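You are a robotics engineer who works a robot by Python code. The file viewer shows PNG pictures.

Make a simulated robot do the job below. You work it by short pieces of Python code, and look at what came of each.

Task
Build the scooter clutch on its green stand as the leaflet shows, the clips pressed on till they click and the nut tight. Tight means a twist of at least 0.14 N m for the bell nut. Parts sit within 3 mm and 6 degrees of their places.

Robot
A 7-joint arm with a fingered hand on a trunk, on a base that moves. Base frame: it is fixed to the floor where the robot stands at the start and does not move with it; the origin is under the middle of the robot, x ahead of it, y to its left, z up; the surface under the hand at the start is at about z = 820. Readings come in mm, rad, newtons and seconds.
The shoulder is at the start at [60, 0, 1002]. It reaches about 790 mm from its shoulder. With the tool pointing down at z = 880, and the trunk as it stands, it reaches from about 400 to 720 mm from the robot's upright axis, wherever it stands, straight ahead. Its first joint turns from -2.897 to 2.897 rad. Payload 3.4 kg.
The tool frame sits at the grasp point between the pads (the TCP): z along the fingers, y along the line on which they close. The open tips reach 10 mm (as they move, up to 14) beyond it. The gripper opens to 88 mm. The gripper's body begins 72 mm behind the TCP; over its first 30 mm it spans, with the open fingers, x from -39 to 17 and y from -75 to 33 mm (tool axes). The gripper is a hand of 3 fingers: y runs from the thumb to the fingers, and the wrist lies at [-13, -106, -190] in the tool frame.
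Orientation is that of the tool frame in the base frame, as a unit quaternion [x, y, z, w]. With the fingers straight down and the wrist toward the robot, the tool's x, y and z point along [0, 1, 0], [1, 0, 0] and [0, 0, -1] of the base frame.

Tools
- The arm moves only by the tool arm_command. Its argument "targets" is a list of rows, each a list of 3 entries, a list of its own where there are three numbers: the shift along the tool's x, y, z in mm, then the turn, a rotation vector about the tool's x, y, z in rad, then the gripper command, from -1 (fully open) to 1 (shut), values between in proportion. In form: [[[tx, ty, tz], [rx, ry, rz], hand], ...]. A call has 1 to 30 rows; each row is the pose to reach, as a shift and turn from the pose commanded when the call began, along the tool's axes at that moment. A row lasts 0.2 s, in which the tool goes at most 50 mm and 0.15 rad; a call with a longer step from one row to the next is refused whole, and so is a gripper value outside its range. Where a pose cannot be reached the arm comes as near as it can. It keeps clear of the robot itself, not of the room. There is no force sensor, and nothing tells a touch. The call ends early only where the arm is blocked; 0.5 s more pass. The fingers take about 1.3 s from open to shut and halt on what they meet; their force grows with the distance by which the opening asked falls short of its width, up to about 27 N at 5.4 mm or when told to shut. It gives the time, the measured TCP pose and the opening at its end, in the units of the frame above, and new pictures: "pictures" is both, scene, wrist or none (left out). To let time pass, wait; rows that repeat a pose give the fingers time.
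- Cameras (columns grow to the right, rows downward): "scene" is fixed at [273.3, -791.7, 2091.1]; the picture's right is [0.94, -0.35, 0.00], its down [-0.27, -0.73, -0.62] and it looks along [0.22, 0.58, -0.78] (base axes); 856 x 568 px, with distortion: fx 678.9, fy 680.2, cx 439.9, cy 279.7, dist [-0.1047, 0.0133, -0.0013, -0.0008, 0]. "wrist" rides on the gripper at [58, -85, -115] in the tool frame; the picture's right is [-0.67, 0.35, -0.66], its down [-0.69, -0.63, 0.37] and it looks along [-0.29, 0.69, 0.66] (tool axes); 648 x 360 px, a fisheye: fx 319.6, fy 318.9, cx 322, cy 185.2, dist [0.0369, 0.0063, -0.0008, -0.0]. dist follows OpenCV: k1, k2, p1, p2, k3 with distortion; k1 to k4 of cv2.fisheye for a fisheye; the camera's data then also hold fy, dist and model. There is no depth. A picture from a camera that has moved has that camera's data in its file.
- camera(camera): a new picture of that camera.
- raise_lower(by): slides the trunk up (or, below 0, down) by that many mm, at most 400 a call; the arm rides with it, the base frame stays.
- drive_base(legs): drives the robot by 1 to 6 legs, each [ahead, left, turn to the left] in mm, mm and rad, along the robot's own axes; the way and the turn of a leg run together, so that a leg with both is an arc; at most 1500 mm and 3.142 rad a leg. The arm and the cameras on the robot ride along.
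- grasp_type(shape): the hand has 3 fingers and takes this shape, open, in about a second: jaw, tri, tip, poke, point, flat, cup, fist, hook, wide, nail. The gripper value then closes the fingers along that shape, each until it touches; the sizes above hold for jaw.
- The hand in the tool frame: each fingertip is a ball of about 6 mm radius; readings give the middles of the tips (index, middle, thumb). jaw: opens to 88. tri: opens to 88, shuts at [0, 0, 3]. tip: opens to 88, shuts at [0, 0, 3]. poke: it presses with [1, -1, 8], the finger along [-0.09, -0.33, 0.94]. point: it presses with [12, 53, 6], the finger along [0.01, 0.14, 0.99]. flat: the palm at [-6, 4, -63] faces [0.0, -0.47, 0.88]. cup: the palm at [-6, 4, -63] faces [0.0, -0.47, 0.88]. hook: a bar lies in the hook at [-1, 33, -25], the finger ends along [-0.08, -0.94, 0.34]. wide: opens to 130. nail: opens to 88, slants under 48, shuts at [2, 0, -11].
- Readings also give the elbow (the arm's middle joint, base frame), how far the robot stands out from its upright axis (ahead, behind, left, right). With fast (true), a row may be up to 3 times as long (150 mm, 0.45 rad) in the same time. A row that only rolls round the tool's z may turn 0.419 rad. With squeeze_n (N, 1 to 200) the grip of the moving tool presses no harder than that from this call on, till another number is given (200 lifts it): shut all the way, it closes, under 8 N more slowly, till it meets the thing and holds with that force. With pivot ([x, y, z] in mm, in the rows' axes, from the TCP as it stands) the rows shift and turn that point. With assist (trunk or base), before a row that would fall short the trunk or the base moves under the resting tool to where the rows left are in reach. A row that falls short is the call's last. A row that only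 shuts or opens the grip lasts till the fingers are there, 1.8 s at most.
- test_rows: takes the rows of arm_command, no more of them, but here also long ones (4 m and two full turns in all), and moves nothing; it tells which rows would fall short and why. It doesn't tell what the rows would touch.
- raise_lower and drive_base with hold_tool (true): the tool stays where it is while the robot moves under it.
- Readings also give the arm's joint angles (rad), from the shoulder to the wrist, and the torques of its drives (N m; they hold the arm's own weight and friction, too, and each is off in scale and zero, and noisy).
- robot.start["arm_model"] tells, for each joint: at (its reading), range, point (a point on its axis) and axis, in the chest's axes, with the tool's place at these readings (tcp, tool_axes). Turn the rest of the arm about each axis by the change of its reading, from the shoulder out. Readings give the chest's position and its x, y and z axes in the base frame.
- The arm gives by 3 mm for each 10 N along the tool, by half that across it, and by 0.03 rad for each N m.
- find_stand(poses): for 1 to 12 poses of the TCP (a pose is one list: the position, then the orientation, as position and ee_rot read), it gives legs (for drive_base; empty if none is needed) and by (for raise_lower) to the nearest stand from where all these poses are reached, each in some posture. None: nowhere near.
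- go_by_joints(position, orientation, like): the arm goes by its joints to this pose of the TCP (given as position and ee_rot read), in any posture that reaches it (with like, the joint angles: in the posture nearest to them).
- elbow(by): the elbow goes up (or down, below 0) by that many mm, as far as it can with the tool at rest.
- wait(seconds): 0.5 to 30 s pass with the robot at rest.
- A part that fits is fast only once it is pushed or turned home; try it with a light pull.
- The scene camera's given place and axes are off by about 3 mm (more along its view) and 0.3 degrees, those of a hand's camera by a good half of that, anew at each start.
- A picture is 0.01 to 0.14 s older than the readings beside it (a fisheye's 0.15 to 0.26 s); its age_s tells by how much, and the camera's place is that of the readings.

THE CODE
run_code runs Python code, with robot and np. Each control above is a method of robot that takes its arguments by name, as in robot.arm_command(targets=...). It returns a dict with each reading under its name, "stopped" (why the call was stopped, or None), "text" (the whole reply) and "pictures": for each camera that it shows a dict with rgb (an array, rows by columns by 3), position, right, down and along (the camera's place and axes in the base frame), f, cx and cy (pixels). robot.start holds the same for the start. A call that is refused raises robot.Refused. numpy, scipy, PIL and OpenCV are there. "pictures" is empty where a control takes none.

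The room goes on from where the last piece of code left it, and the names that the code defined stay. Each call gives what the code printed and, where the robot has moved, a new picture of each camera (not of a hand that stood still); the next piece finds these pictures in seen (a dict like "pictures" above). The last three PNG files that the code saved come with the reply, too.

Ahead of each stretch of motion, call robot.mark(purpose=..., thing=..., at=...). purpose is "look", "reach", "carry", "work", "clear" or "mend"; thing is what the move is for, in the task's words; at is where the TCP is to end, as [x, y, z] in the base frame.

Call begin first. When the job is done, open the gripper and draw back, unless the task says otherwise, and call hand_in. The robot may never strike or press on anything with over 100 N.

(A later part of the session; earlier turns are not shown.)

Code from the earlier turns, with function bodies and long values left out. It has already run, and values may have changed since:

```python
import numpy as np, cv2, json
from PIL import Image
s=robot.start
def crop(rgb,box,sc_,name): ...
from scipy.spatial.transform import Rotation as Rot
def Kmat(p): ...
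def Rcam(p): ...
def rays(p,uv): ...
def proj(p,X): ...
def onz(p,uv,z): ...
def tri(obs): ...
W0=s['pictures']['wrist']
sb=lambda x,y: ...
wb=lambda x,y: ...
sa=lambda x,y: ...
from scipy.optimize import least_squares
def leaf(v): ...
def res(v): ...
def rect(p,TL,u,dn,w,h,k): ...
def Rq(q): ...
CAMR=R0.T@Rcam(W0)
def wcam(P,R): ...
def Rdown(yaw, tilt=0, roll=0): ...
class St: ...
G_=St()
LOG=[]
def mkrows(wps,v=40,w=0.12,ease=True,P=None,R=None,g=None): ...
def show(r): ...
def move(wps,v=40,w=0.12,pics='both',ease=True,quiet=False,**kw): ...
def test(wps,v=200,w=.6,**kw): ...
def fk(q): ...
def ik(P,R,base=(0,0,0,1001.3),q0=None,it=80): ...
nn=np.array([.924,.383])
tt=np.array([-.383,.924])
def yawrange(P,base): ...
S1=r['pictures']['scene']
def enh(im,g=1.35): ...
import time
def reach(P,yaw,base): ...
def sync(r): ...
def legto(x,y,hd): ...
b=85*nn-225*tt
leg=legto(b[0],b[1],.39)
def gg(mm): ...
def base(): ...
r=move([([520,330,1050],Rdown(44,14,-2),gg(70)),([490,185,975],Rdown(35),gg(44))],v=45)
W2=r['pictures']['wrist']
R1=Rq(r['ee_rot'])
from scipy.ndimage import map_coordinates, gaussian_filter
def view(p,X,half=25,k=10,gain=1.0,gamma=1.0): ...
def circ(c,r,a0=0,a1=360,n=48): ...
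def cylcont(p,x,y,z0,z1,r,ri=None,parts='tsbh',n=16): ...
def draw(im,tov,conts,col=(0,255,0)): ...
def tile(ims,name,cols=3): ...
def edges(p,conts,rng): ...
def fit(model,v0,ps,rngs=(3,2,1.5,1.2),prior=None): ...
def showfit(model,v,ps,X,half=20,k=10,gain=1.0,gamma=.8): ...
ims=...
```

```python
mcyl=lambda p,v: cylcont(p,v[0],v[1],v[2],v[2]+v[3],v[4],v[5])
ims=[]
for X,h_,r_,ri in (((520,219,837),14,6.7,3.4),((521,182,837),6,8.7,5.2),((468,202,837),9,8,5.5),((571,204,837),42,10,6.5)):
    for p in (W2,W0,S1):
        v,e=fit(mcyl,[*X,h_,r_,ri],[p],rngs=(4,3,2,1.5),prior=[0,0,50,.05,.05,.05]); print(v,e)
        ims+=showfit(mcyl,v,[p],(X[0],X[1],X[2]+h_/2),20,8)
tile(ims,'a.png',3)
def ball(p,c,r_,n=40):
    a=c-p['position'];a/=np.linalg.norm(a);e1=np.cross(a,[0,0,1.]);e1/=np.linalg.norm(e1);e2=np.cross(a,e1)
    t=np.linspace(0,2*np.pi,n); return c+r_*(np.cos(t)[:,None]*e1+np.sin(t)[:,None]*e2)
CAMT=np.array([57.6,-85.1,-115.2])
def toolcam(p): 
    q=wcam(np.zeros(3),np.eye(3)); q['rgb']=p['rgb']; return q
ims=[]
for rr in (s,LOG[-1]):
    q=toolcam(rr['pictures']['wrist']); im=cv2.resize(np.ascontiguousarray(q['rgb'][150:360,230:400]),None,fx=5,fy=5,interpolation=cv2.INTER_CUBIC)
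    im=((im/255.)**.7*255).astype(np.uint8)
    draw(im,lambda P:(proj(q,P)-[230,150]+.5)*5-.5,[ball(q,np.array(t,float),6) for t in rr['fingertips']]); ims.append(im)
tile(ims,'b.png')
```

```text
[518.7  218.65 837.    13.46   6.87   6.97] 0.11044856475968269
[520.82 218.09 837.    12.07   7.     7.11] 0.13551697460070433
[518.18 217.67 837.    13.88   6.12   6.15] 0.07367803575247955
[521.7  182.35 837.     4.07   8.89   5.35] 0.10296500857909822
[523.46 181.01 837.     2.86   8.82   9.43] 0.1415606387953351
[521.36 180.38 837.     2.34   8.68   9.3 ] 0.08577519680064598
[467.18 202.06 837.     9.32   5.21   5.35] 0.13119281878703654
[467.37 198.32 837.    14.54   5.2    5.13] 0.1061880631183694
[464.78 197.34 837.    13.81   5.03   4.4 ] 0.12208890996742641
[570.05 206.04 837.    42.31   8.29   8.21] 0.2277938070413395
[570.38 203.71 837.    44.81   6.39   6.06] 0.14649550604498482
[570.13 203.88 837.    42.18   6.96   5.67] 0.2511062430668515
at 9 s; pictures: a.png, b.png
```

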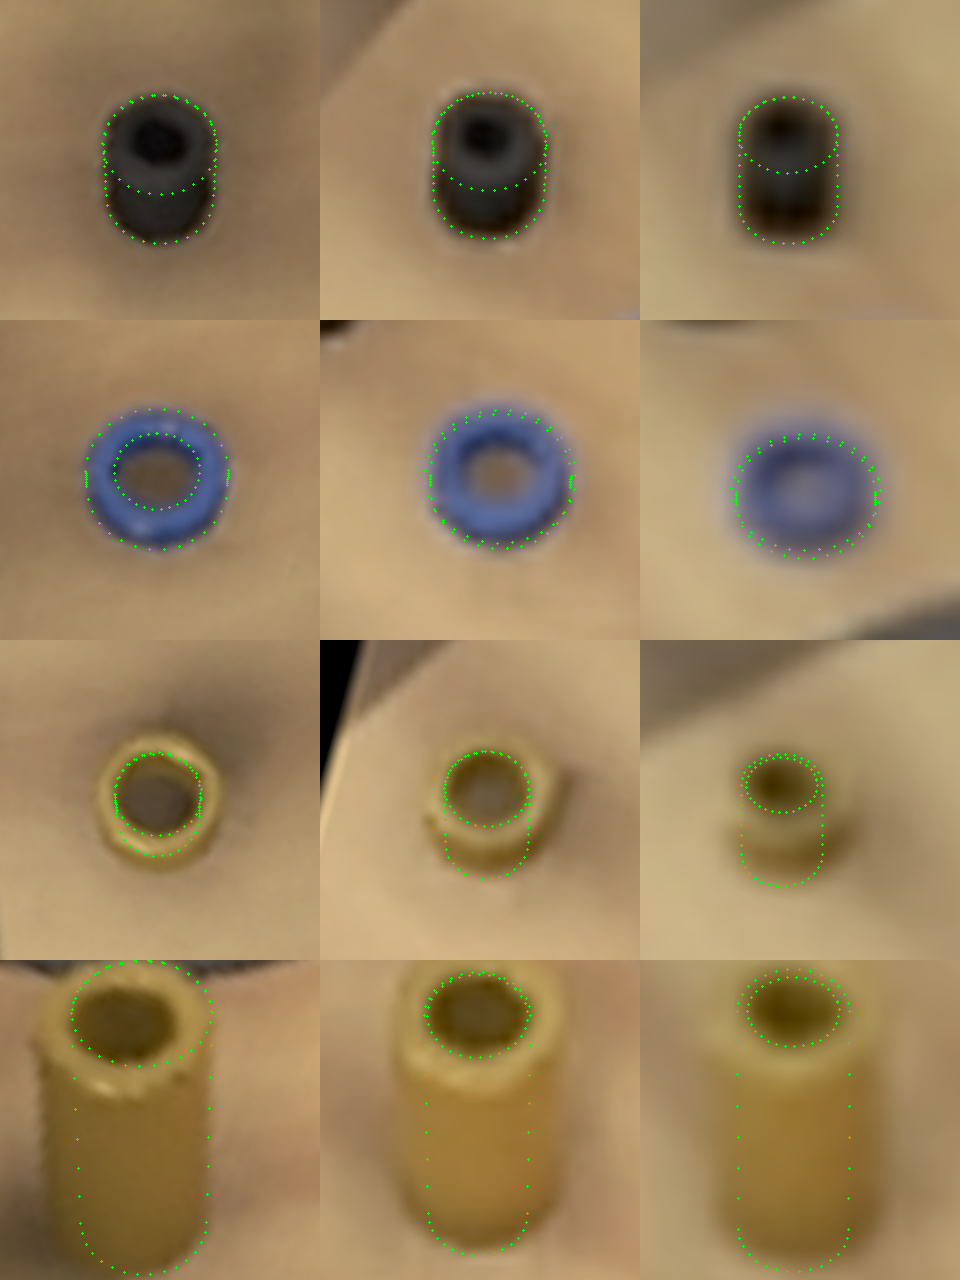

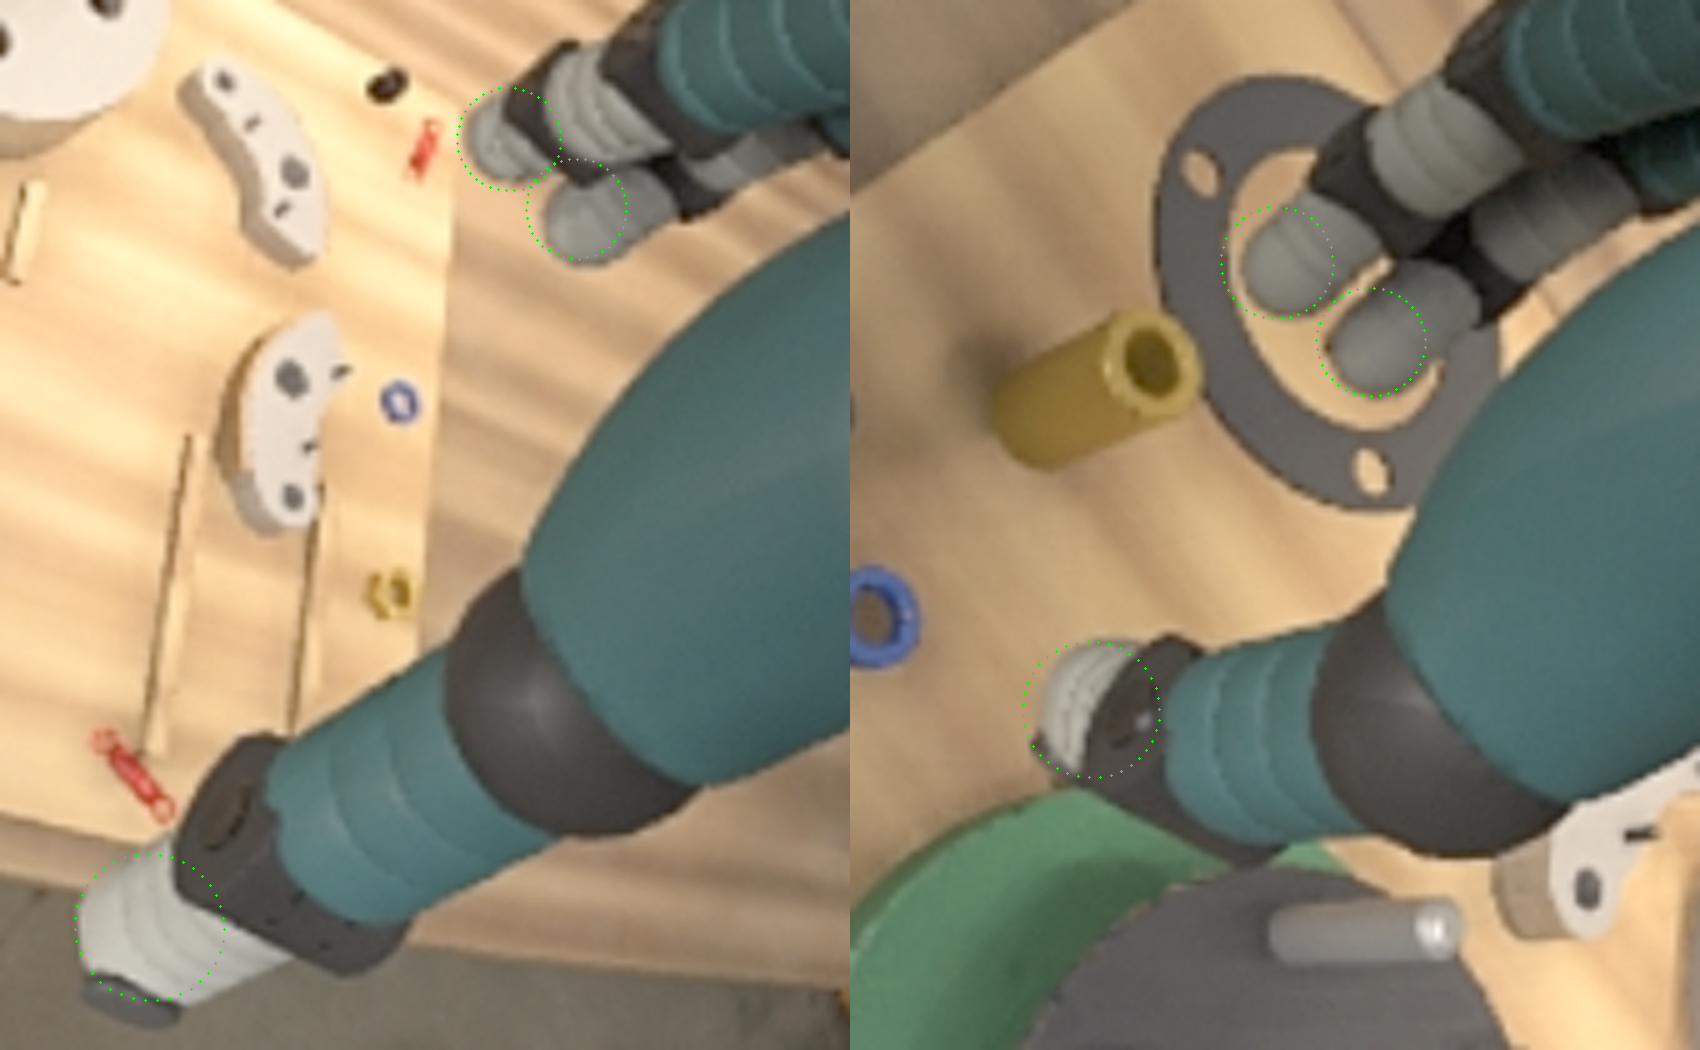

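```python
def est(r):
    P=np.array(r['position']);R=Rq(r['ee_rot'])
    if 'wrist' in r['pictures']:
        p=r['pictures']['wrist']; P2=p['position']-R@CAMT
        return (P+P2)/2,P-P2
    return P,None
def go(wps,k=None,**kw):
    P0_=G_.P.copy()
    r=move(wps,quiet=True,**kw)
    e,d=est(r); L=np.linalg.norm(G_.P-P0_)
    if k is None: k=.7 if L>60 else .4
    R=Rq(r['ee_rot']); re=Rot.from_matrix(R@G_.R.T).as_rotvec()
    print('t %.1f'%r['clock'],'aim',G_.P,'est-aim',e-G_.P,'rd-cam',d,'rerr',np.degrees(re),'gap',r['finger_gap'],r['stopped'])
    print('   tips',r['fingertips'],'q',r['joint angles'],'tau',r['joint torques'])
    G_.P=G_.P+k*(e-G_.P); G_.R=Rot.from_rotvec(re*k).as_matrix()@G_.R
    r['P']=G_.P.copy(); r['R']=G_.R.copy()
    if 'wrist' in r['pictures']:
        q=wcam(G_.P,G_.R) if k>0 else wcam(e,R); q['rgb']=r['pictures']['wrist']['rgb']; r['W']=q
    if 'scene' in r['pictures']: r['S']=r['pictures']['scene']
    return r
G_.P=est(LOG[-1])[0]
D1=np.array([518.5,218.3]); Rg=Rdown(35)
def tcp_for(xy,z,R,off=(-1.5,.9)): return np.r_[xy[0],xy[1],z]-R@np.r_[off,0]
r=go([(tcp_for(D1,915,Rg),Rg,gg(38)),(tcp_for(D1,876,Rg),Rg,gg(34))],v=35)
W3=r['W']
msil=lambda p,v: cylcont(p,v[0],v[1],v[2],v[2]+v[3],v[4])
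v,e=fit(msil,[518.5,218.3,837,14,6.8],[W3],rngs=(5,3,2,1.5),prior=[0,0,50,.05,.05]);print(v,e)
ims=showfit(msil,v,[W3],(518,218,845),25,12)
v,e=fit(msil,[518.5,218.3,837,14,6.8],[W3,W2],rngs=(5,3,2,1.5));print(v,e)
ims+=showfit(msil,v,[W2],(518,218,845),25,12)
tile(ims,'a.png')
```

```text
t 10.9 aim [516.9  219.01 876.  ] est-aim [-0.58  0.27  0.49] rd-cam [-0.65 -0.58  0.82] rerr [-0.05 -0.1  -0.03] gap 32.5 None
   tips [[4.5, 22.5, 2.9], [-9.4, 22.7, 4.0], [0.1, -23.2, 3.7]] q [-0.408, 0.312, 0.15, 1.958, -0.778, 0.346, 0.998] tau [-0.74, -10.68, -0.22, -4.45, -0.11, -0.29, 0.01]
[523.59 216.97 837.     7.58   8.11] 0.2756078869240023
[514.24 217.45 846.96  11.4    6.74] 0.19114480403115724
at 11 s; pictures: scene, wrist, a.png
```

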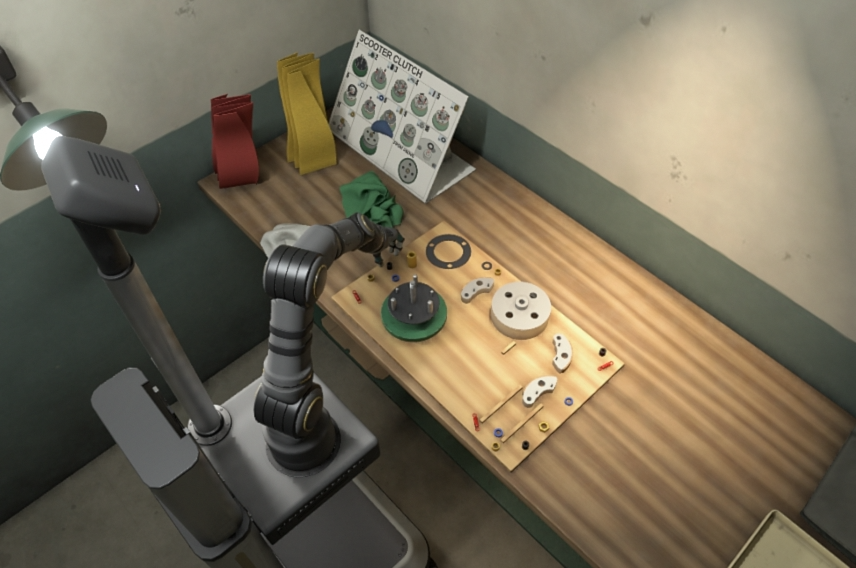

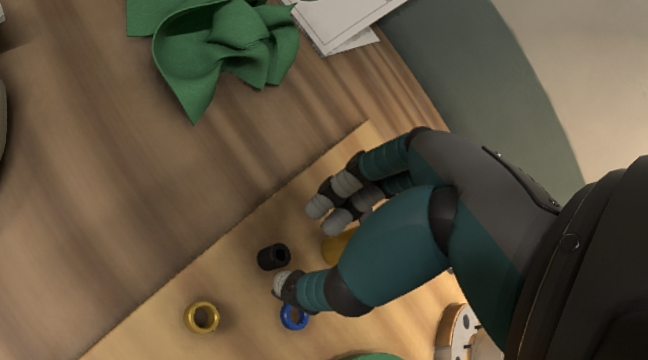

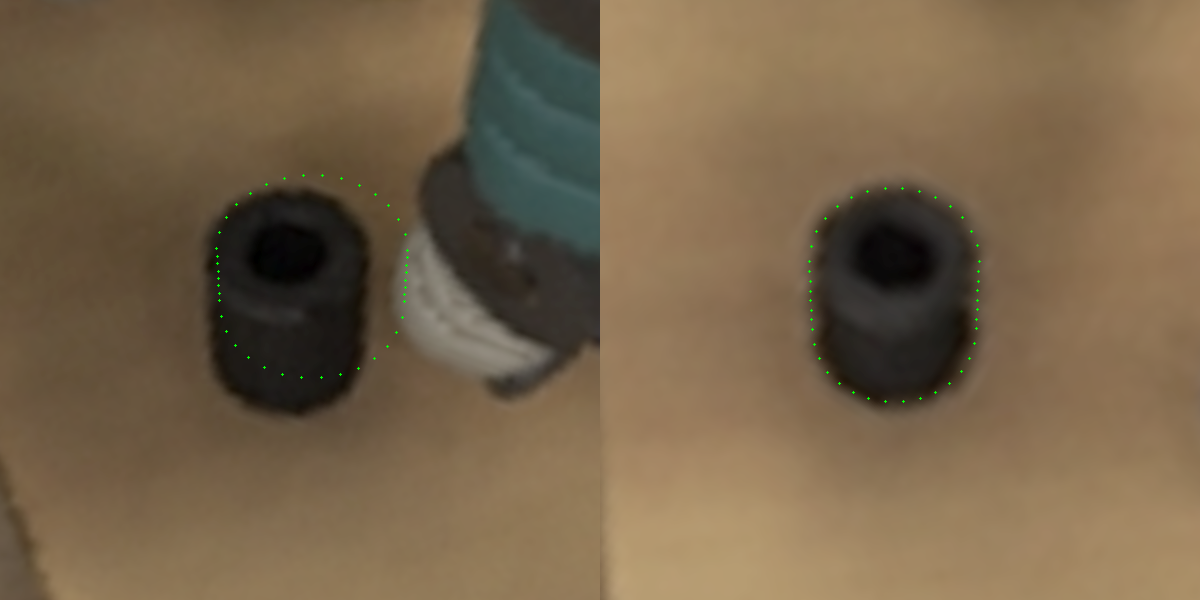

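```python
W2=wcam(est(LOG[-2])[0],Rq(LOG[-2]['ee_rot'])); W2['rgb']=LOG[-2]['pictures']['wrist']['rgb']
for ps in ([W3],[W2],[S1]):
    print(fit(msil,[518.3,218.7,837,13,6.8],ps,rngs=(2,1.5,1.2),prior=[0,0,50,.05,.05]))
print(fit(msil,[518.3,218.7,837,13,6.8],[W2,W3],rngs=(2,1.5,1.2)))
print(fit(msil,[518.3,218.7,837,13,6.8],[W2,W3,S1],rngs=(2,1.5,1.2)))
mh=lambda p,v:[circ(v[:3],v[3],0,359,32)]
for X in ((467.2,202,846.3,5.3),(521.7,182.3,841,5.3),(518.5,218.6,850.5,3.3)):
    for ps in ([W3],[W2],[W0]): print(fit(mh,X,ps,rngs=(2,1.5,1.2),prior=[0,0,50,.05]))
    print('both',fit(mh,X,[W2,W3],rngs=(2,1.5,1.2)))
ims=[rect(p,np.array([720,340,837.]),np.array([0,-1.,0]),np.array([-1.,0,0]),200,320,3) for p in (W3,W2,W0)]
tile(ims,'a.png')
```

```text
(array([522.41, 216.7 , 837.  ,   6.07,   8.07]), 0.17677138777312756)
(array([518.38, 217.17, 837.  ,  10.26,   7.07]), 0.006128718201894494)
(array([518.1 , 217.71, 837.  ,  13.79,   6.14]), 0.054099514276386707)
(array([513.14, 216.62, 850.22,   5.2 ,   7.54]), 0.0667968820385163)
(array([518.22, 217.73, 838.26,  12.15,   6.57]), 0.07433570474008426)
(array([468.69, 203.9 , 846.3 ,   4.24]), 0.04502005940332646)
(array([467.58, 202.75, 846.3 ,   4.06]), 0.0021903215157581847)
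(array([468.43, 200.84, 846.3 ,   5.19]), 0.07391188032974504)
both (array([473.33, 202.68, 833.86,   4.67]), 0.008483344344824291)
(array([519.47, 182.32, 841.  ,   5.11]), 1.603552846063394e-07)
(array([519.95, 180.61, 841.  ,   5.48]), 0.0)
(array([521.31, 181.26, 841.  ,   7.72]), 0.22205923574322994)
both (array([520.97, 181.18, 837.47,   5.44]), 0.0056215766167454564)
(array([518.5 , 217.73, 850.5 ,   3.87]), 0.04373397724469258)
(array([519.55, 218.8 , 850.5 ,   3.38]), 0.002860221287552799)
(array([521.01, 220.1 , 850.5 ,   4.97]), 0.2687065585312802)
both (array([522.02, 217.76, 845.76,   4.03]), 0.010934387528807842)
at 11 s; pictures: a.png
```

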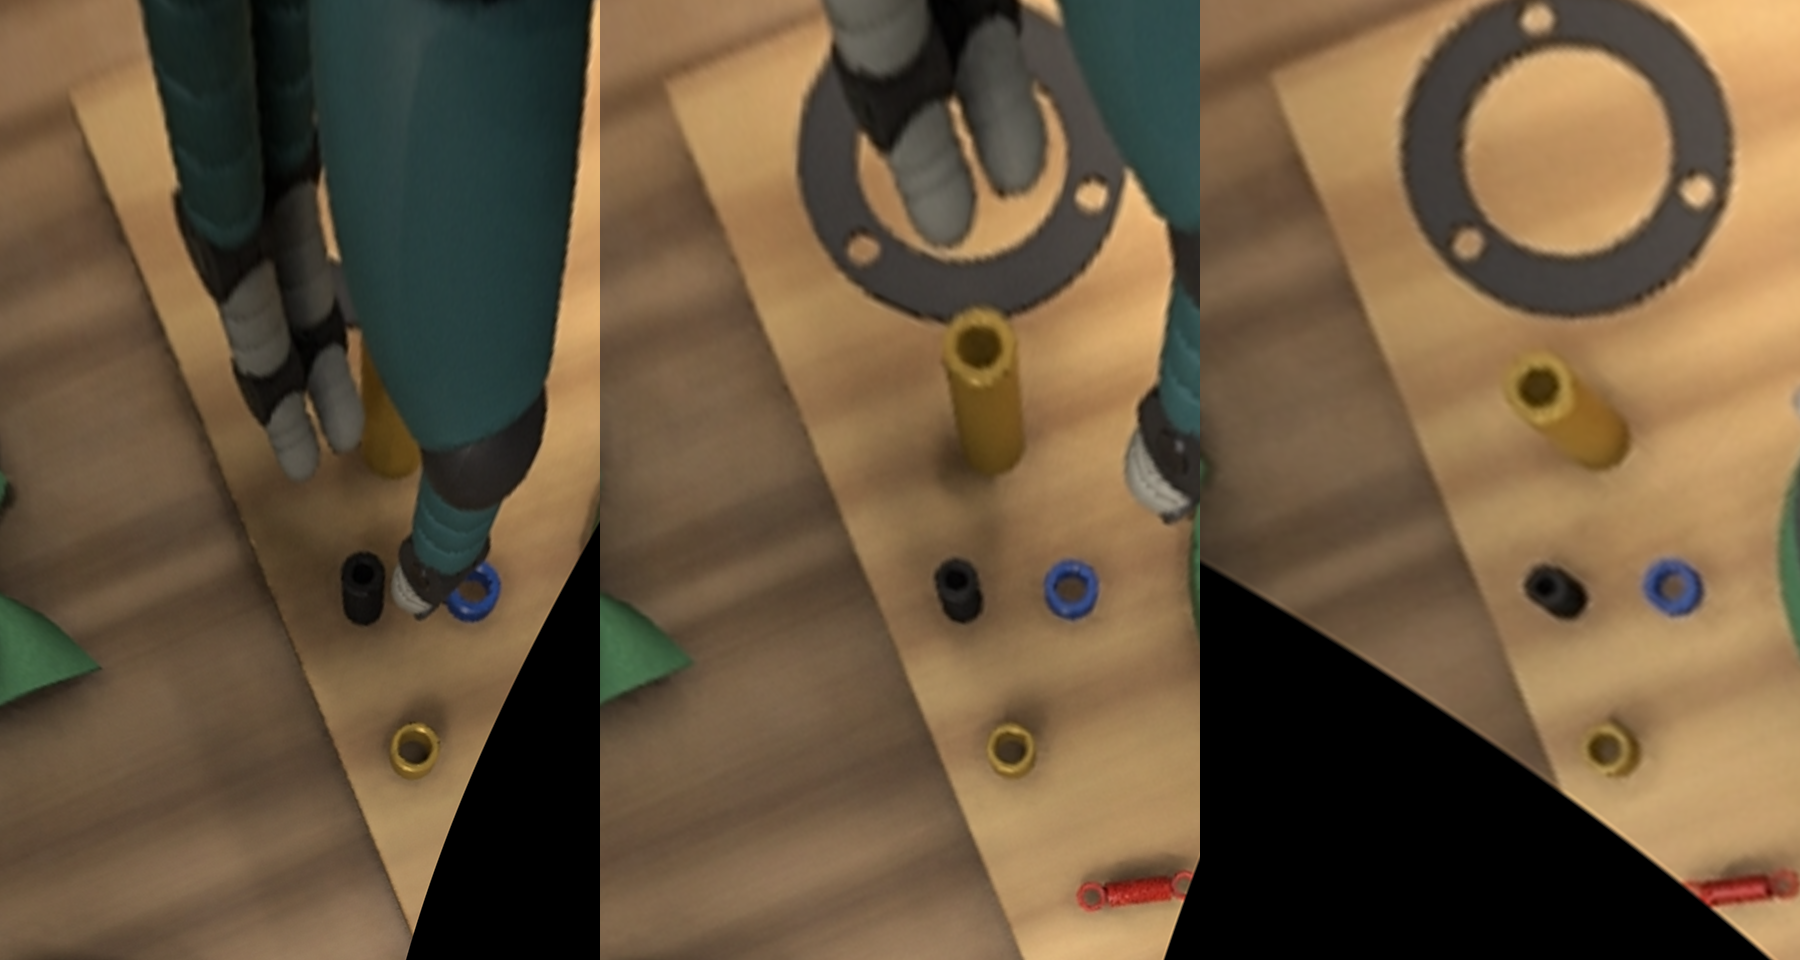

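```python
def wcam(P,R):
    p={k:v for k,v in W0.items() if k not in('rgb','_f')}
    Rc=R@CAMR; p.update(position=P+R@CAMT,right=Rc[:,0],down=Rc[:,1],along=Rc[:,2]); return p
W2.pop('_f',0);W3.pop('_f',0)
for ps in ([W3],[W2],[S1]):
    print(fit(msil,[518.3,218.7,837,13,6.8],ps,rngs=(3,2,1.5,1.2),prior=[0,0,50,.05,.05]))
print(fit(msil,[518.3,218.7,837,13,6.8],[W2,W3],rngs=(2,1.5,1.2)))
print(fit(msil,[518.3,218.7,837,13,6.8],[W2,W3,S1],rngs=(2,1.5,1.2)))
for X in ((467.2,202,846.3,5.3),(521.7,182.3,841,5.3),(518.5,218.6,850.5,3.3)):
    for ps in ([W3],[W2],[W0]): print(fit(mh,X,ps,rngs=(2,1.5,1.2),prior=[0,0,50,.05]))
    print('both',fit(mh,X,[W2,W3],rngs=(2,1.5,1.2)))
# board's left edge & corner at several heights
for p,uv in ((W3,None),):
    pass
def rp(x,y): return np.array([720-y/3,340-x/3,837.])
obs=[(W3,proj(W3,rp(69,91))[0]),(W2,proj(W2,rp(65,86))[0]),(W0,proj(W0,rp(69,72))[0]),(S1,np.array(sb(472,45)))]
print(tri(obs[:2]),tri(obs))
```

```text
(array([518.31, 219.02, 837.  ,  14.18,   6.68]), 0.08354929222058464)
(array([519.29, 219.29, 837.  ,  13.76,   6.82]), 0.0773431407129678)
(array([518.1 , 217.71, 837.  ,  13.79,   6.14]), 0.05406106857608394)
(array([519.07, 219.1 , 836.2 ,  14.11,   6.75]), 0.19487554218454503)
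(array([518.85, 219.07, 836.44,  14.1 ,   6.72]), 0.2005773315804608)
(array([467.6 , 202.85, 846.3 ,   5.38]), 0.1731597101447779)
(array([467.76, 202.63, 846.3 ,   5.34]), 0.06513313354008166)
(array([468.43, 200.84, 846.3 ,   5.19]), 0.07391188032974504)
both (array([468.11, 202.73, 845.02,   5.41]), 0.14011754960152295)
(array([521.7 , 182.95, 841.  ,   5.16]), 0.15383241982978815)
(array([522.41, 183.18, 841.  ,   5.37]), 0.10791577476322378)
(array([521.31, 181.26, 841.  ,   7.72]), 0.22205923574322994)
both (array([522.86, 183.06, 839.94,   5.43]), 0.1968604039770664)
(array([518.64, 219.09, 850.5 ,   3.24]), 0.06433837601482222)
(array([519.44, 219.37, 850.5 ,   3.37]), 0.11377545071748066)
(array([521.01, 220.1 , 850.5 ,   4.97]), 0.2687065585312802)
both (array([520.54, 219.44, 848.21,   3.31]), 0.1258032314479148)
(array([694.07, 319.07, 834.63]), [array([-0.1, -0.4]), array([0.1, 0.4])]) (array([693.96, 318.43, 835.15]), [array([ 0.4, -0.2]), array([0.5, 0.6]), array([-1.5,  0.6]), array([ 0.7, -0.4])])
at 11 s; pictures: none, as the robot has not moved
```

```python
ZB=835.6
D1=np.array([519.3,219.1])
r=go([(tcp_for(D1,848,Rg),Rg,gg(30))],v=16,pics='wrist'); Wa=r['W']
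print(fit(msil,[519.3,219.1,ZB,14,6.7],[Wa],rngs=(2,1.5,1.2),prior=[0,0,50,.05,.05]))
r=go([(None,None,1)],squeeze_n=12); Wb=r['W']
tile([view(p,(519.3,219.1,843),30,10,1,.7)[0] for p in (Wa,Wb)],'a.png')
```

```text
t 11.8 aim [517.7  219.81 848.  ] est-aim [-0.78 -1.08  0.54] rd-cam [-0.45  0.12  0.52] rerr [-0.05 -0.1  -0.03] gap 30.0 None
   tips [[4.7, 21.2, 3.2], [-9.0, 20.1, 3.4], [0.3, -22.0, 2.2]] q [-0.492, 0.37, 0.059, 1.977, -0.901, 0.278, 1.141] tau [-0.58, -10.19, -0.55, -4.58, -0.13, -0.24, 0.04]
(array([518.66, 219.85, 835.6 ,  13.96,   6.63]), 0.08726001892613419)
t 13.4 aim [517.39 219.38 848.22] est-aim [-0.42 -0.7   0.47] rd-cam [-0.35  0.22  0.62] rerr [-0.03 -0.06 -0.02] gap 6.1 None
   tips [[5.1, 8.0, 3.6], [-9.9, 6.2, 2.5], [0.7, -10.8, 1.7]] q [-0.492, 0.37, 0.059, 1.977, -0.901, 0.278, 1.141] tau [-0.32, -10.56, -0.18, -4.39, -0.06, -0.21, -0.03]
at 13 s; pictures: scene, wrist, a.png
```

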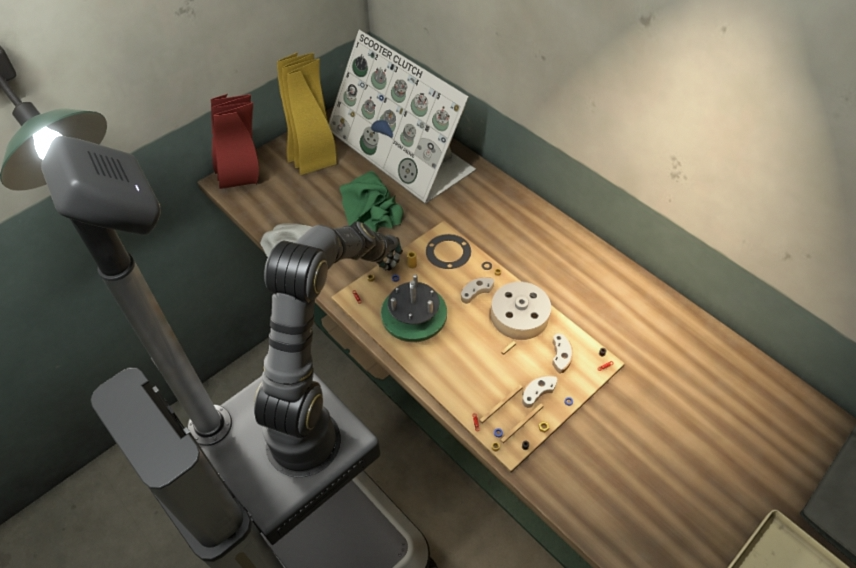

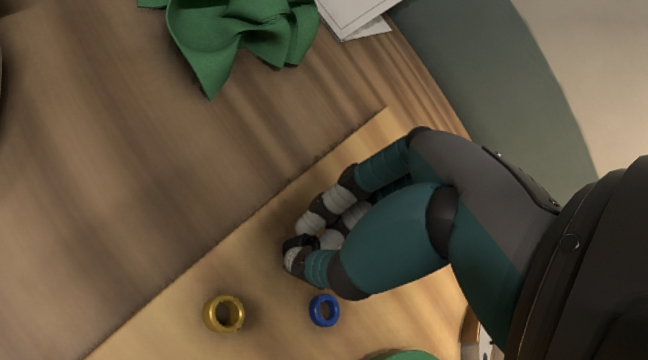

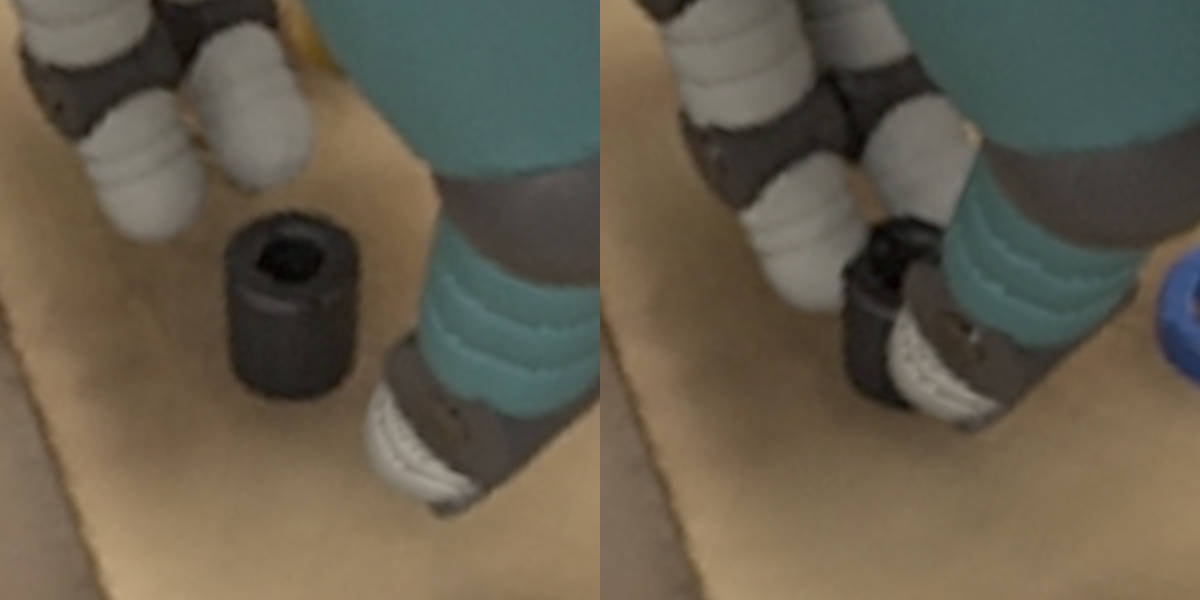

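```python
Pg=G_.P.copy(); Wg=Wb
robot.mark(purpose='carry',thing='first damper',at=[503,106,898])
r=go([(G_.P+[0,0,25],None,None,20),([513,190,930],None,None),([503,106,950],Rg,None)],v=40); W4=r['W']; S4=r['S']
tile([view(W4,(525,80,895),70,8,1.2,.7)[0]],'a.png')
tile([view(S4,(510,100,960),130,4,1.2,.7)[0]],'b.png')
```

```text
t 15.4 aim [503. 106. 950.] est-aim [-1.57  1.39 -1.75] rd-cam [ 2.15 -0.59  0.9 ] rerr [ 0.1  -0.05 -0.03] gap 4.8 None
   tips [[6.4, 7.8, 3.0], [-9.5, 7.1, 3.2], [0.3, -9.1, 2.6]] q [-0.183, -0.169, 0.155, 2.265, -0.136, 0.405, 0.243] tau [-0.27, -4.7, -0.2, -5.14, -0.07, -0.31, 0.04]
at 15 s; pictures: scene, wrist, a.png, b.png
```

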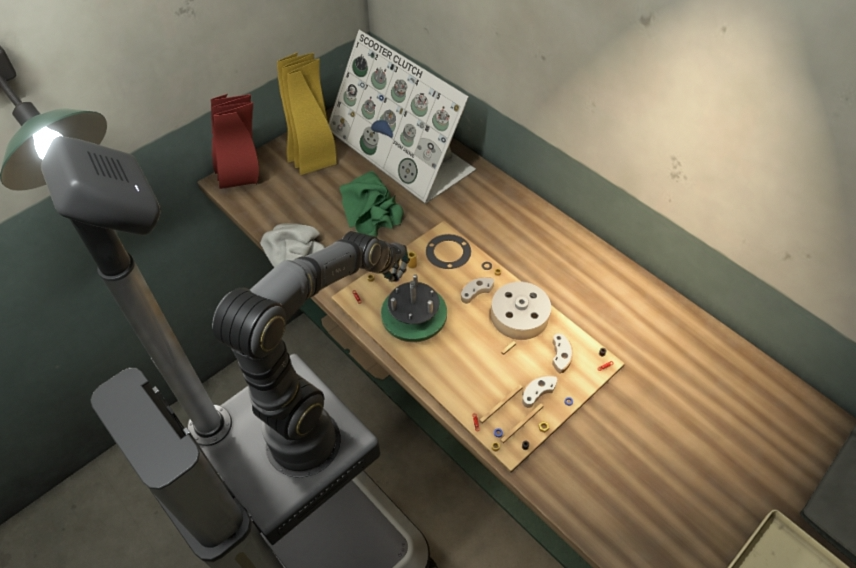

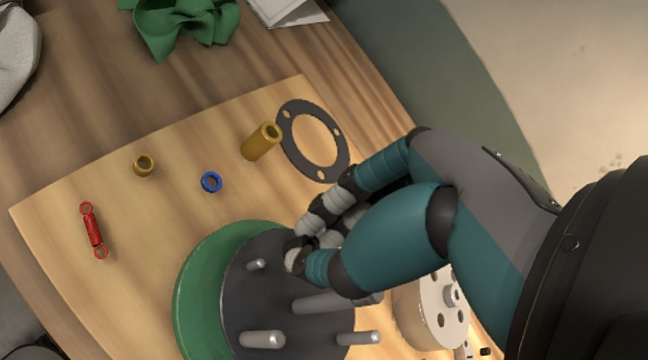

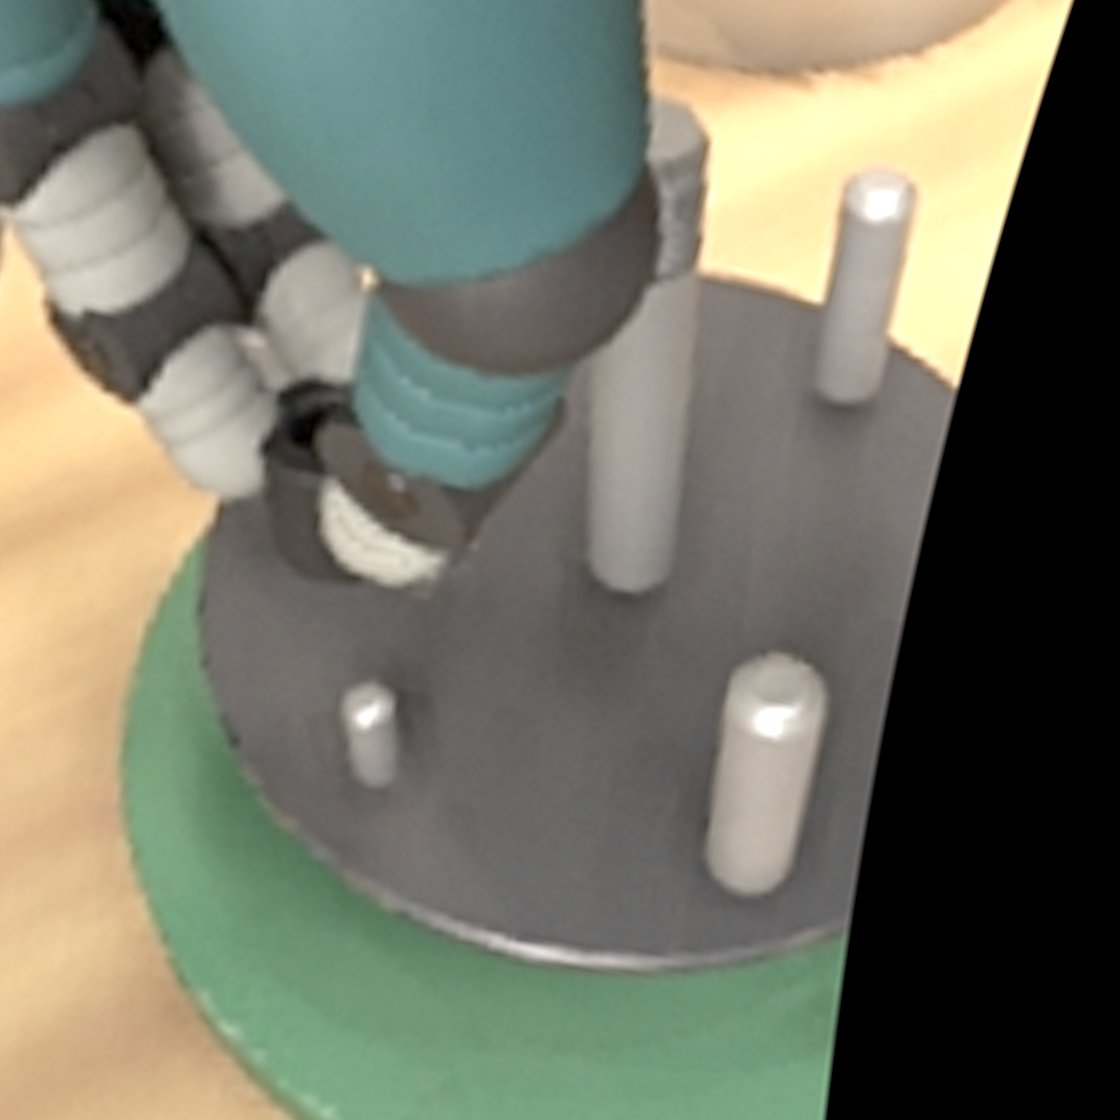

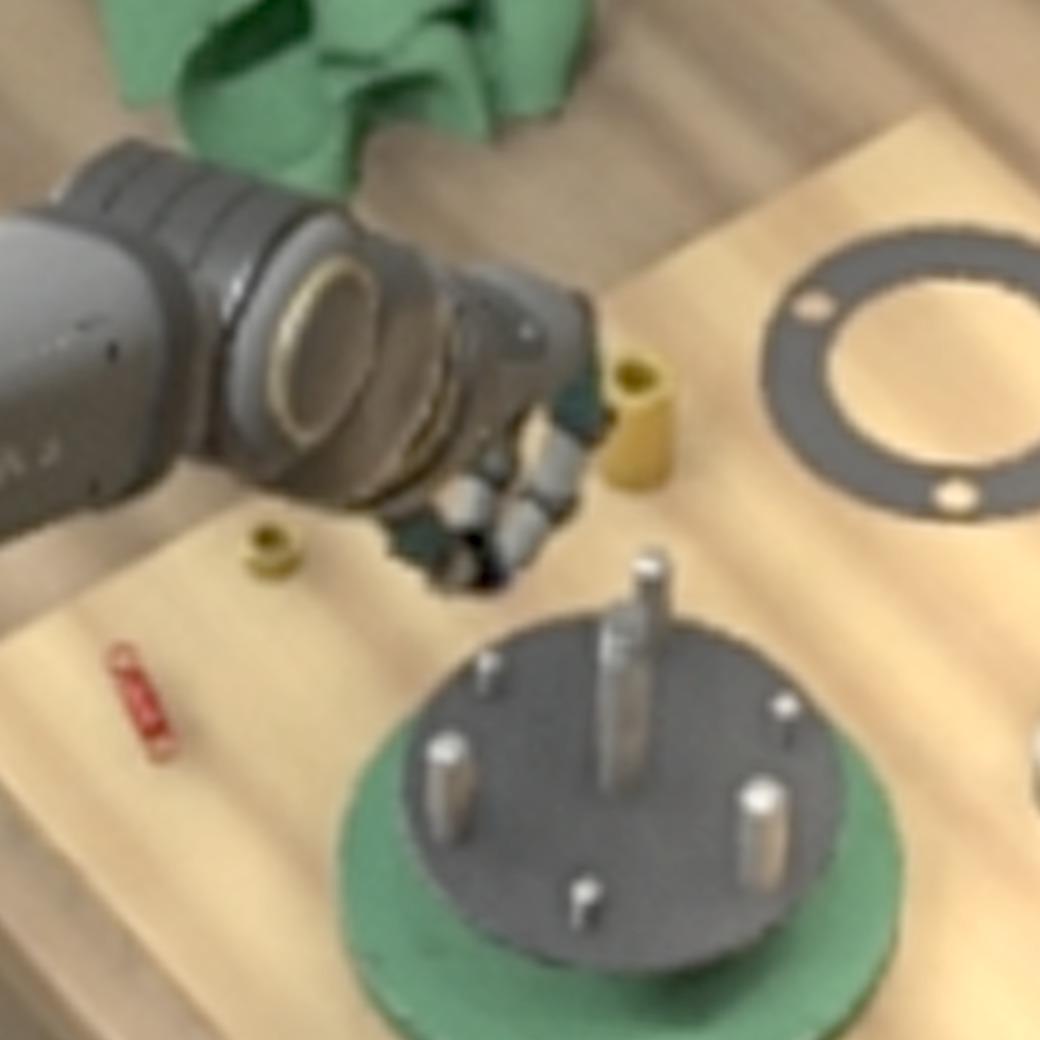

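```python
TC=wcam(np.zeros(3),np.eye(3))
def handmask(tips,extra=0):
    m=np.zeros((360,648),np.uint8)
    cv2.fillPoly(m,[np.array([(412,126),(440,130),(500,142),(570,178),(648,150),(648,360),(500,360),(505,345),(452,272),(365,300),(335,270),(345,235),(375,205),(400,175)])],1)
    ti=proj(TC,np.array(tips,float)).round().astype(int)
    ln=lambda a,b,t:cv2.line(m,tuple(int(x) for x in a),tuple(int(x) for x in b),1,t)
    kn=np.array([352,178]) if tips[0][1]<30 else np.array([365,163])
    ln(ti[0],kn,34);ln(kn,(415,145),38);ln(ti[1],(400,185),32);ln(ti[2],(345,280),44)
    if extra: m=cv2.dilate(m,np.ones((2*extra+1,)*2,np.uint8))
    return m
_edges=edges
def edges(p,conts,rng):
    E,N,Wt=_edges(p,conts,rng)
    if 'mask' in p:
        uv=proj(p,np.vstack(conts)); Wt=Wt*(map_coordinates(p['mask'],[uv[:,1],uv[:,0]],order=0,mode='nearest')==0)
    return E,N,Wt
W4['mask']=handmask(r['fingertips'],2); W0['mask']=handmask(s['fingertips'],2)
# v: cx cy zp th Rp rp hp Rd dth rd hd rs hs Rpl Rg zg
def pinpos(v,kind,i):
    a=np.radians(v[3]+120*i+(0 if kind=='p' else v[8])); R_=v[4] if kind=='p' else v[7]
    return np.array([v[0]+R_*np.cos(a),v[1]+R_*np.sin(a)])
def pincont(p,x,y,z0,z1,r_,ch=1.5,parts='sbt'):
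    c=cylcont(p,x,y,z0,z1-ch,r_,parts=parts.replace('t',''),n=12)
    if 't' in parts:
        az=np.degrees(np.arctan2(p['position'][1]-y,p['position'][0]-x))
        c.append(circ((x,y,z1-ch),r_,az+90,az+125,4));c.append(circ((x,y,z1-ch),r_,az+235,az+270,4))
        c.append(circ((x,y,z1),r_-ch*.6,az+155,az+205,5))
    return c
def mstand(p,v,use=None):
    use=use or p.get('use','pdsPG'); c=[]
    az=np.degrees(np.arctan2(p['position'][1]-v[1],p['position'][0]-v[0]))
    for i in range(3):
        if 'p' in use: c+=pincont(p,*pinpos(v,'p',i),v[2],v[2]+v[6],v[5])
        if 'd' in use: c+=pincont(p,*pinpos(v,'d',i),v[2],v[2]+v[10],v[9],1.2)
    if 's' in use: c+=cylcont(p,v[0],v[1],v[2],v[2]+v[12]-18,v[11],parts='sb')+cylcont(p,v[0],v[1],v[2],v[2]+v[12],v[11],parts='t')
    if 'P' in use: c.append(circ((v[0],v[1],v[2]),v[13],az+85,az+275,50))
    if 'G' in use: c.append(circ((v[0],v[1],v[15]),v[14],az+50,az+100,15));c.append(circ((v[0],v[1],v[15]),v[14],az-100,az-50,15))
    return c
V0=np.array([530,70,882,65,46,4.8,33,45,60,2.8,12,5.8,66,60,74,845.])
tile([showfit(mstand,V0,[p],(530,70,890),85,4,1.2,.7)[0] for p in (W4,W0,S1)],'a.png')
tile([view(toolcam(p),(-1,0,5),20,14,1.6,.6)[0] for p in (Wa,Wb,W4)],'b.png')
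```

```text
at 15 s; pictures: b.png
```

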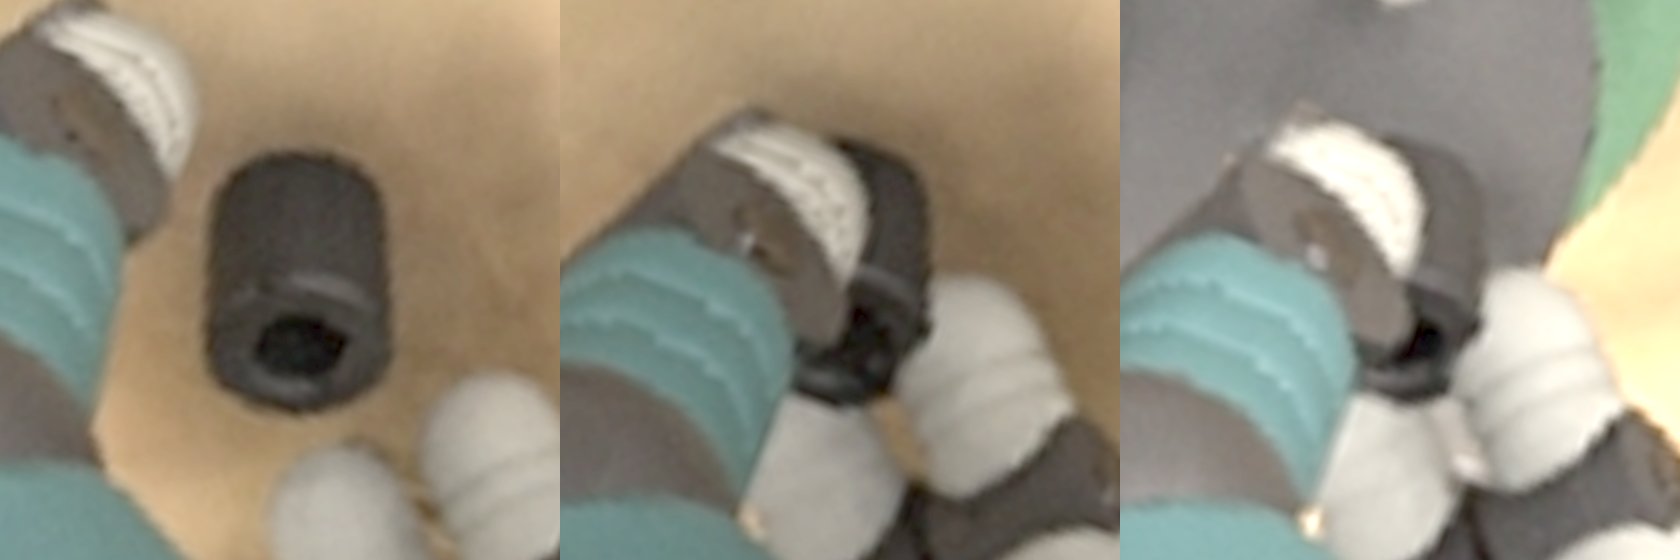

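View /workdir/runs/start0/a.png

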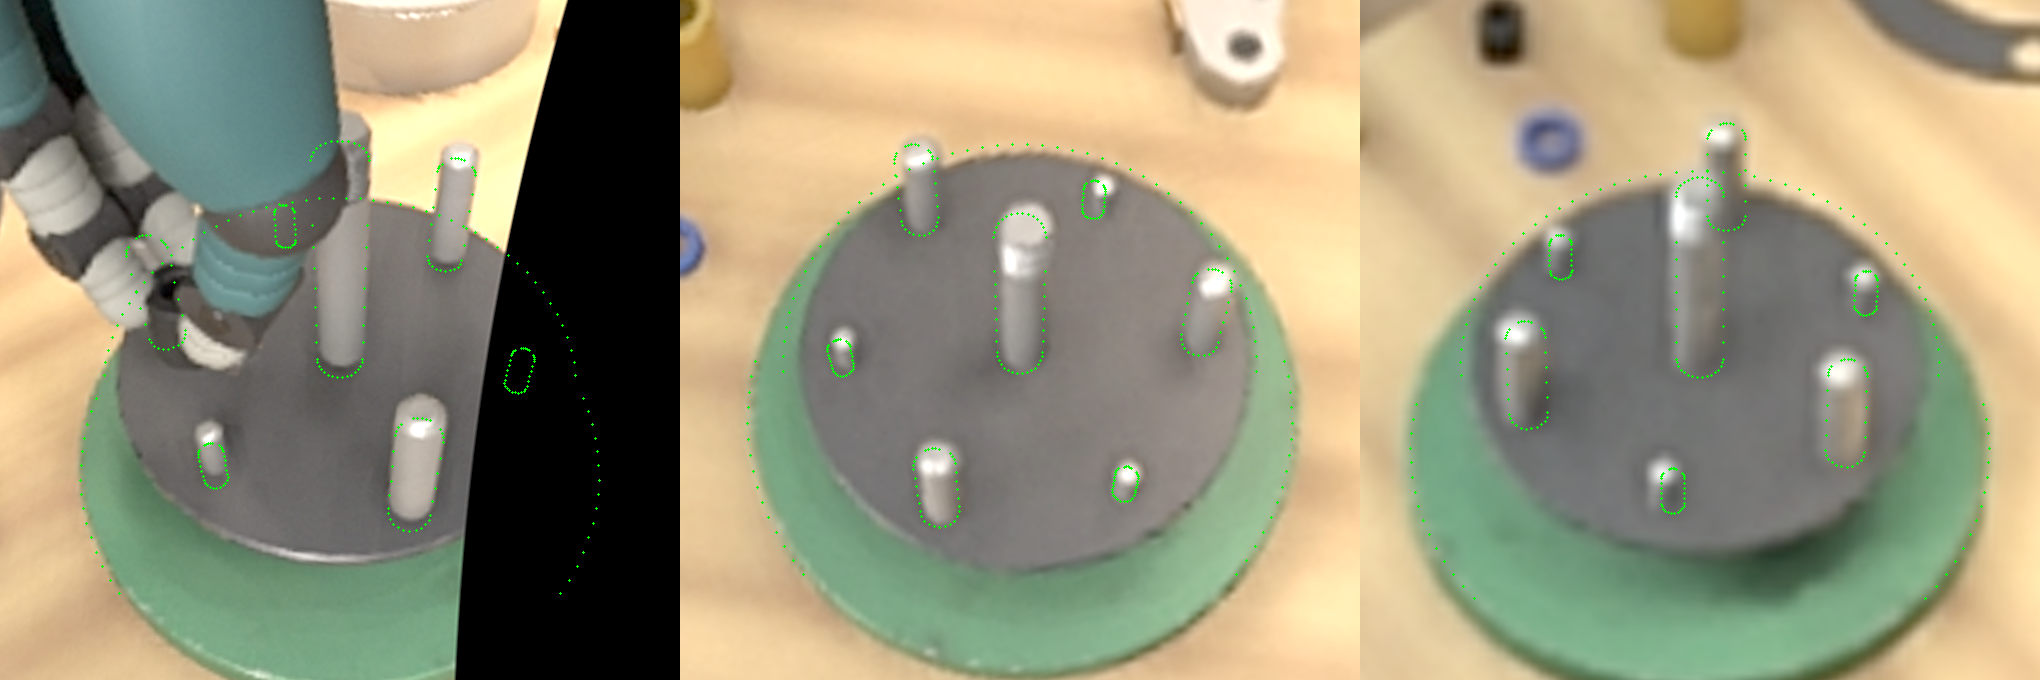

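```python
def adj(p,d):
    q=dict(p); Rc=Rot.from_rotvec(np.radians(d[3:])).as_matrix()@Rcam(p)
    q.update(position=p['position']+d[:3],right=Rc[:,0],down=Rc[:,1],along=Rc[:,2]); return q
def heye(p,d):
    Rc=Rcam(p); Rt=Rc@CAMR.T; return adj(p,np.r_[Rt@d[:3],Rt@d[3:]])
def fitv(model,v0,ps,prior=None,rngs=(4,3,2,1.5,1.2),sig=(.4,.06),he=None,pxs=.5,d0=None):
    v0=np.array(v0,float); n=len(v0); m=len(ps); pr=np.full(n,.02) if prior is None else np.array(prior,float)
    sg=np.array([([3]*3+[.3]*3) if p['model']!='fisheye' else [sig[0]]*3+[sig[1]]*3 for p in ps],float)
    hs=np.array([1e-3]*6 if he is None else [he[0]]*3+[he[1]]*3)
    x=np.r_[v0,np.zeros(6*m+6)]
    if d0 is not None: x[n:]=d0
    for p in ps:
        if '_f' not in p: p['_f']=gaussian_filter(p['rgb'].astype(float),(.5,.5,0))
    def cam(x,i):
        p=ps[i]
        if p['model']=='fisheye': p=heye(p,x[-6:])
        return adj(p,x[n+6*i:n+6*i+6])
    for rng in rngs:
        Es=[edges(cam(x,i),model(cam(x,i),x[:n]),rng) for i in range(m)]
        def fi(x,i):
            c=cam(x,i);E,N,Wt=Es[i]; return ((proj(c,np.vstack(model(c,x[:n])))-E)*N).sum(1)*Wt
        for it in range(2):
            H=np.diag(np.r_[pr,1/sg.ravel(),1/hs]**2); g=H@(x-np.r_[v0,np.zeros(6*m+6)]); meds=[]
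            for i in range(m):
                r0=fi(x,i); idx=list(range(n))+list(range(n+6*i,n+6*i+6))+(list(range(len(x)-6,len(x))) if he else [])
                J=np.zeros((len(r0),len(x)))
                for j in idx:
                    y=x.copy();y[j]+=.01;J[:,j]=(fi(y,i)-r0)/.01
                wt=1/(1+(r0/(.25*rng+.1))**2)/pxs**2
                H+=J.T@(J*wt[:,None]); g+=J.T@(r0*wt); meds.append(np.median(abs(r0[Es[i][2]>.3])))
            x=x-np.linalg.solve(H,g)
    sd=np.sqrt(np.diag(np.linalg.inv(H)))
    return dict(v=x[:n],sd=sd[:n],d=x[n:-6].reshape(m,6),he=x[-6:],cams=[cam(x,i) for i in range(m)],med=np.array(meds))
def mring(p,x,y,z,th,Ro,Ri,Rh,rh):
    c=[circ((x,y,z),Ro,0,359,60),circ((x,y,z),Ri,0,359,40)]
    for i in range(3):
        a=np.radians(th+120*i); c.append(circ((x+Rh*np.cos(a),y+Rh*np.sin(a),z),rh,0,359,12))
    return c
def mscene(p,v):
    c=mstand(p,v[:16]) if p.get('use','x')!='' else []; e=p['els']; zb=v[16]
    if 'r' in e: c+=mring(p,v[17],v[18],zb+1,*v[19:24])
    if 'c' in e: c+=cylcont(p,v[24],v[25],zb,zb+v[26],v[27],parts='tb')
    if 's' in e: c+=[circ((v[28],v[29],zb+v[30]),v[31],0,359,24)]
    if 'd' in e: c+=cylcont(p,v[32],v[33],zb,zb+14,6.7)
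    return c
Wa['mask']=handmask(LOG[-3]['fingertips'],2);W3['mask']=handmask(LOG[-4]['fingertips'],2);W2['mask']=handmask(LOG[-5]['fingertips'],2)
for p,us,el in ((W4,'pdsPG','rcs'),(W0,'pdsPG','rcsd'),(S1,'pdsPG','rcsd'),(W2,'','rcsd'),(W3,'','csd'),(Wa,'','csd')): p['use']=us;p['els']=el
V0=np.r_[529.5,70,884,65,46,4.9,35,45.5,58,2.8,14,5.8,68,57,74,845, 835.6,670,217.5,11,55.5,35,46,5.5, 522.7,183,4.5,8.8, 468,202.7,9.5,5.4, 519.2,219.3]
t0=time.time();F=fitv(mscene,V0,[W4,W0,S1,W2,W3,Wa],he=(1.2,.15),prior=np.full(len(V0),.3));print(time.time()-t0)
for k in('v','sd','d','he','med'):print(k,F[k])
tile([showfit(mscene,F['v'],[p],(530,70,890),80,4,1.2,.7)[0] for p in F['cams'][:3]]+[showfit(mscene,F['v'],[p],(600,200,836),130,2.45,1.2,.7)[0] for p in F['cams'][:3]],'a.png')
```

```text
7.265493392944336
v [530.19  68.98 885.11  64.56  45.8    4.65  31.92  45.04  59.28   2.21  12.72   5.33  69.33  56.63  75.02 845.76 833.48 671.07 219.22  13.1   56.04  34.8
  45.63   4.74 524.4  182.69   4.25   8.96 468.97 202.6    9.46   5.42 521.11 219.38]
sd [0.8  0.79 1.06 0.13 0.11 0.06 0.29 0.1  0.14 0.07 0.39 0.08 0.38 0.16 0.16 1.27 1.09 0.95 0.96 0.19 0.11 0.11 0.14 0.09 0.81 0.81 0.31 0.09 0.78 0.77 0.3
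 0.04 0.82 0.82]
d [[-0.44  0.2  -0.12 -0.02  0.03 -0.  ]
 [-0.02 -0.09  0.08  0.02 -0.01  0.03]
 [ 1.96  0.51 -3.46  0.05 -0.01 -0.03]
 [ 0.26  0.   -0.27  0.   -0.   -0.05]
 [ 0.45  0.3  -0.34  0.02 -0.02  0.02]
 [-0.38 -0.44  0.71 -0.04 -0.03 -0.  ]]
he [ 0.29 -0.6  -0.58 -0.03 -0.08 -0.02]
med [0.23 0.19 0.23 0.16 0.18 0.19]
at 15 s; pictures: a.png
```

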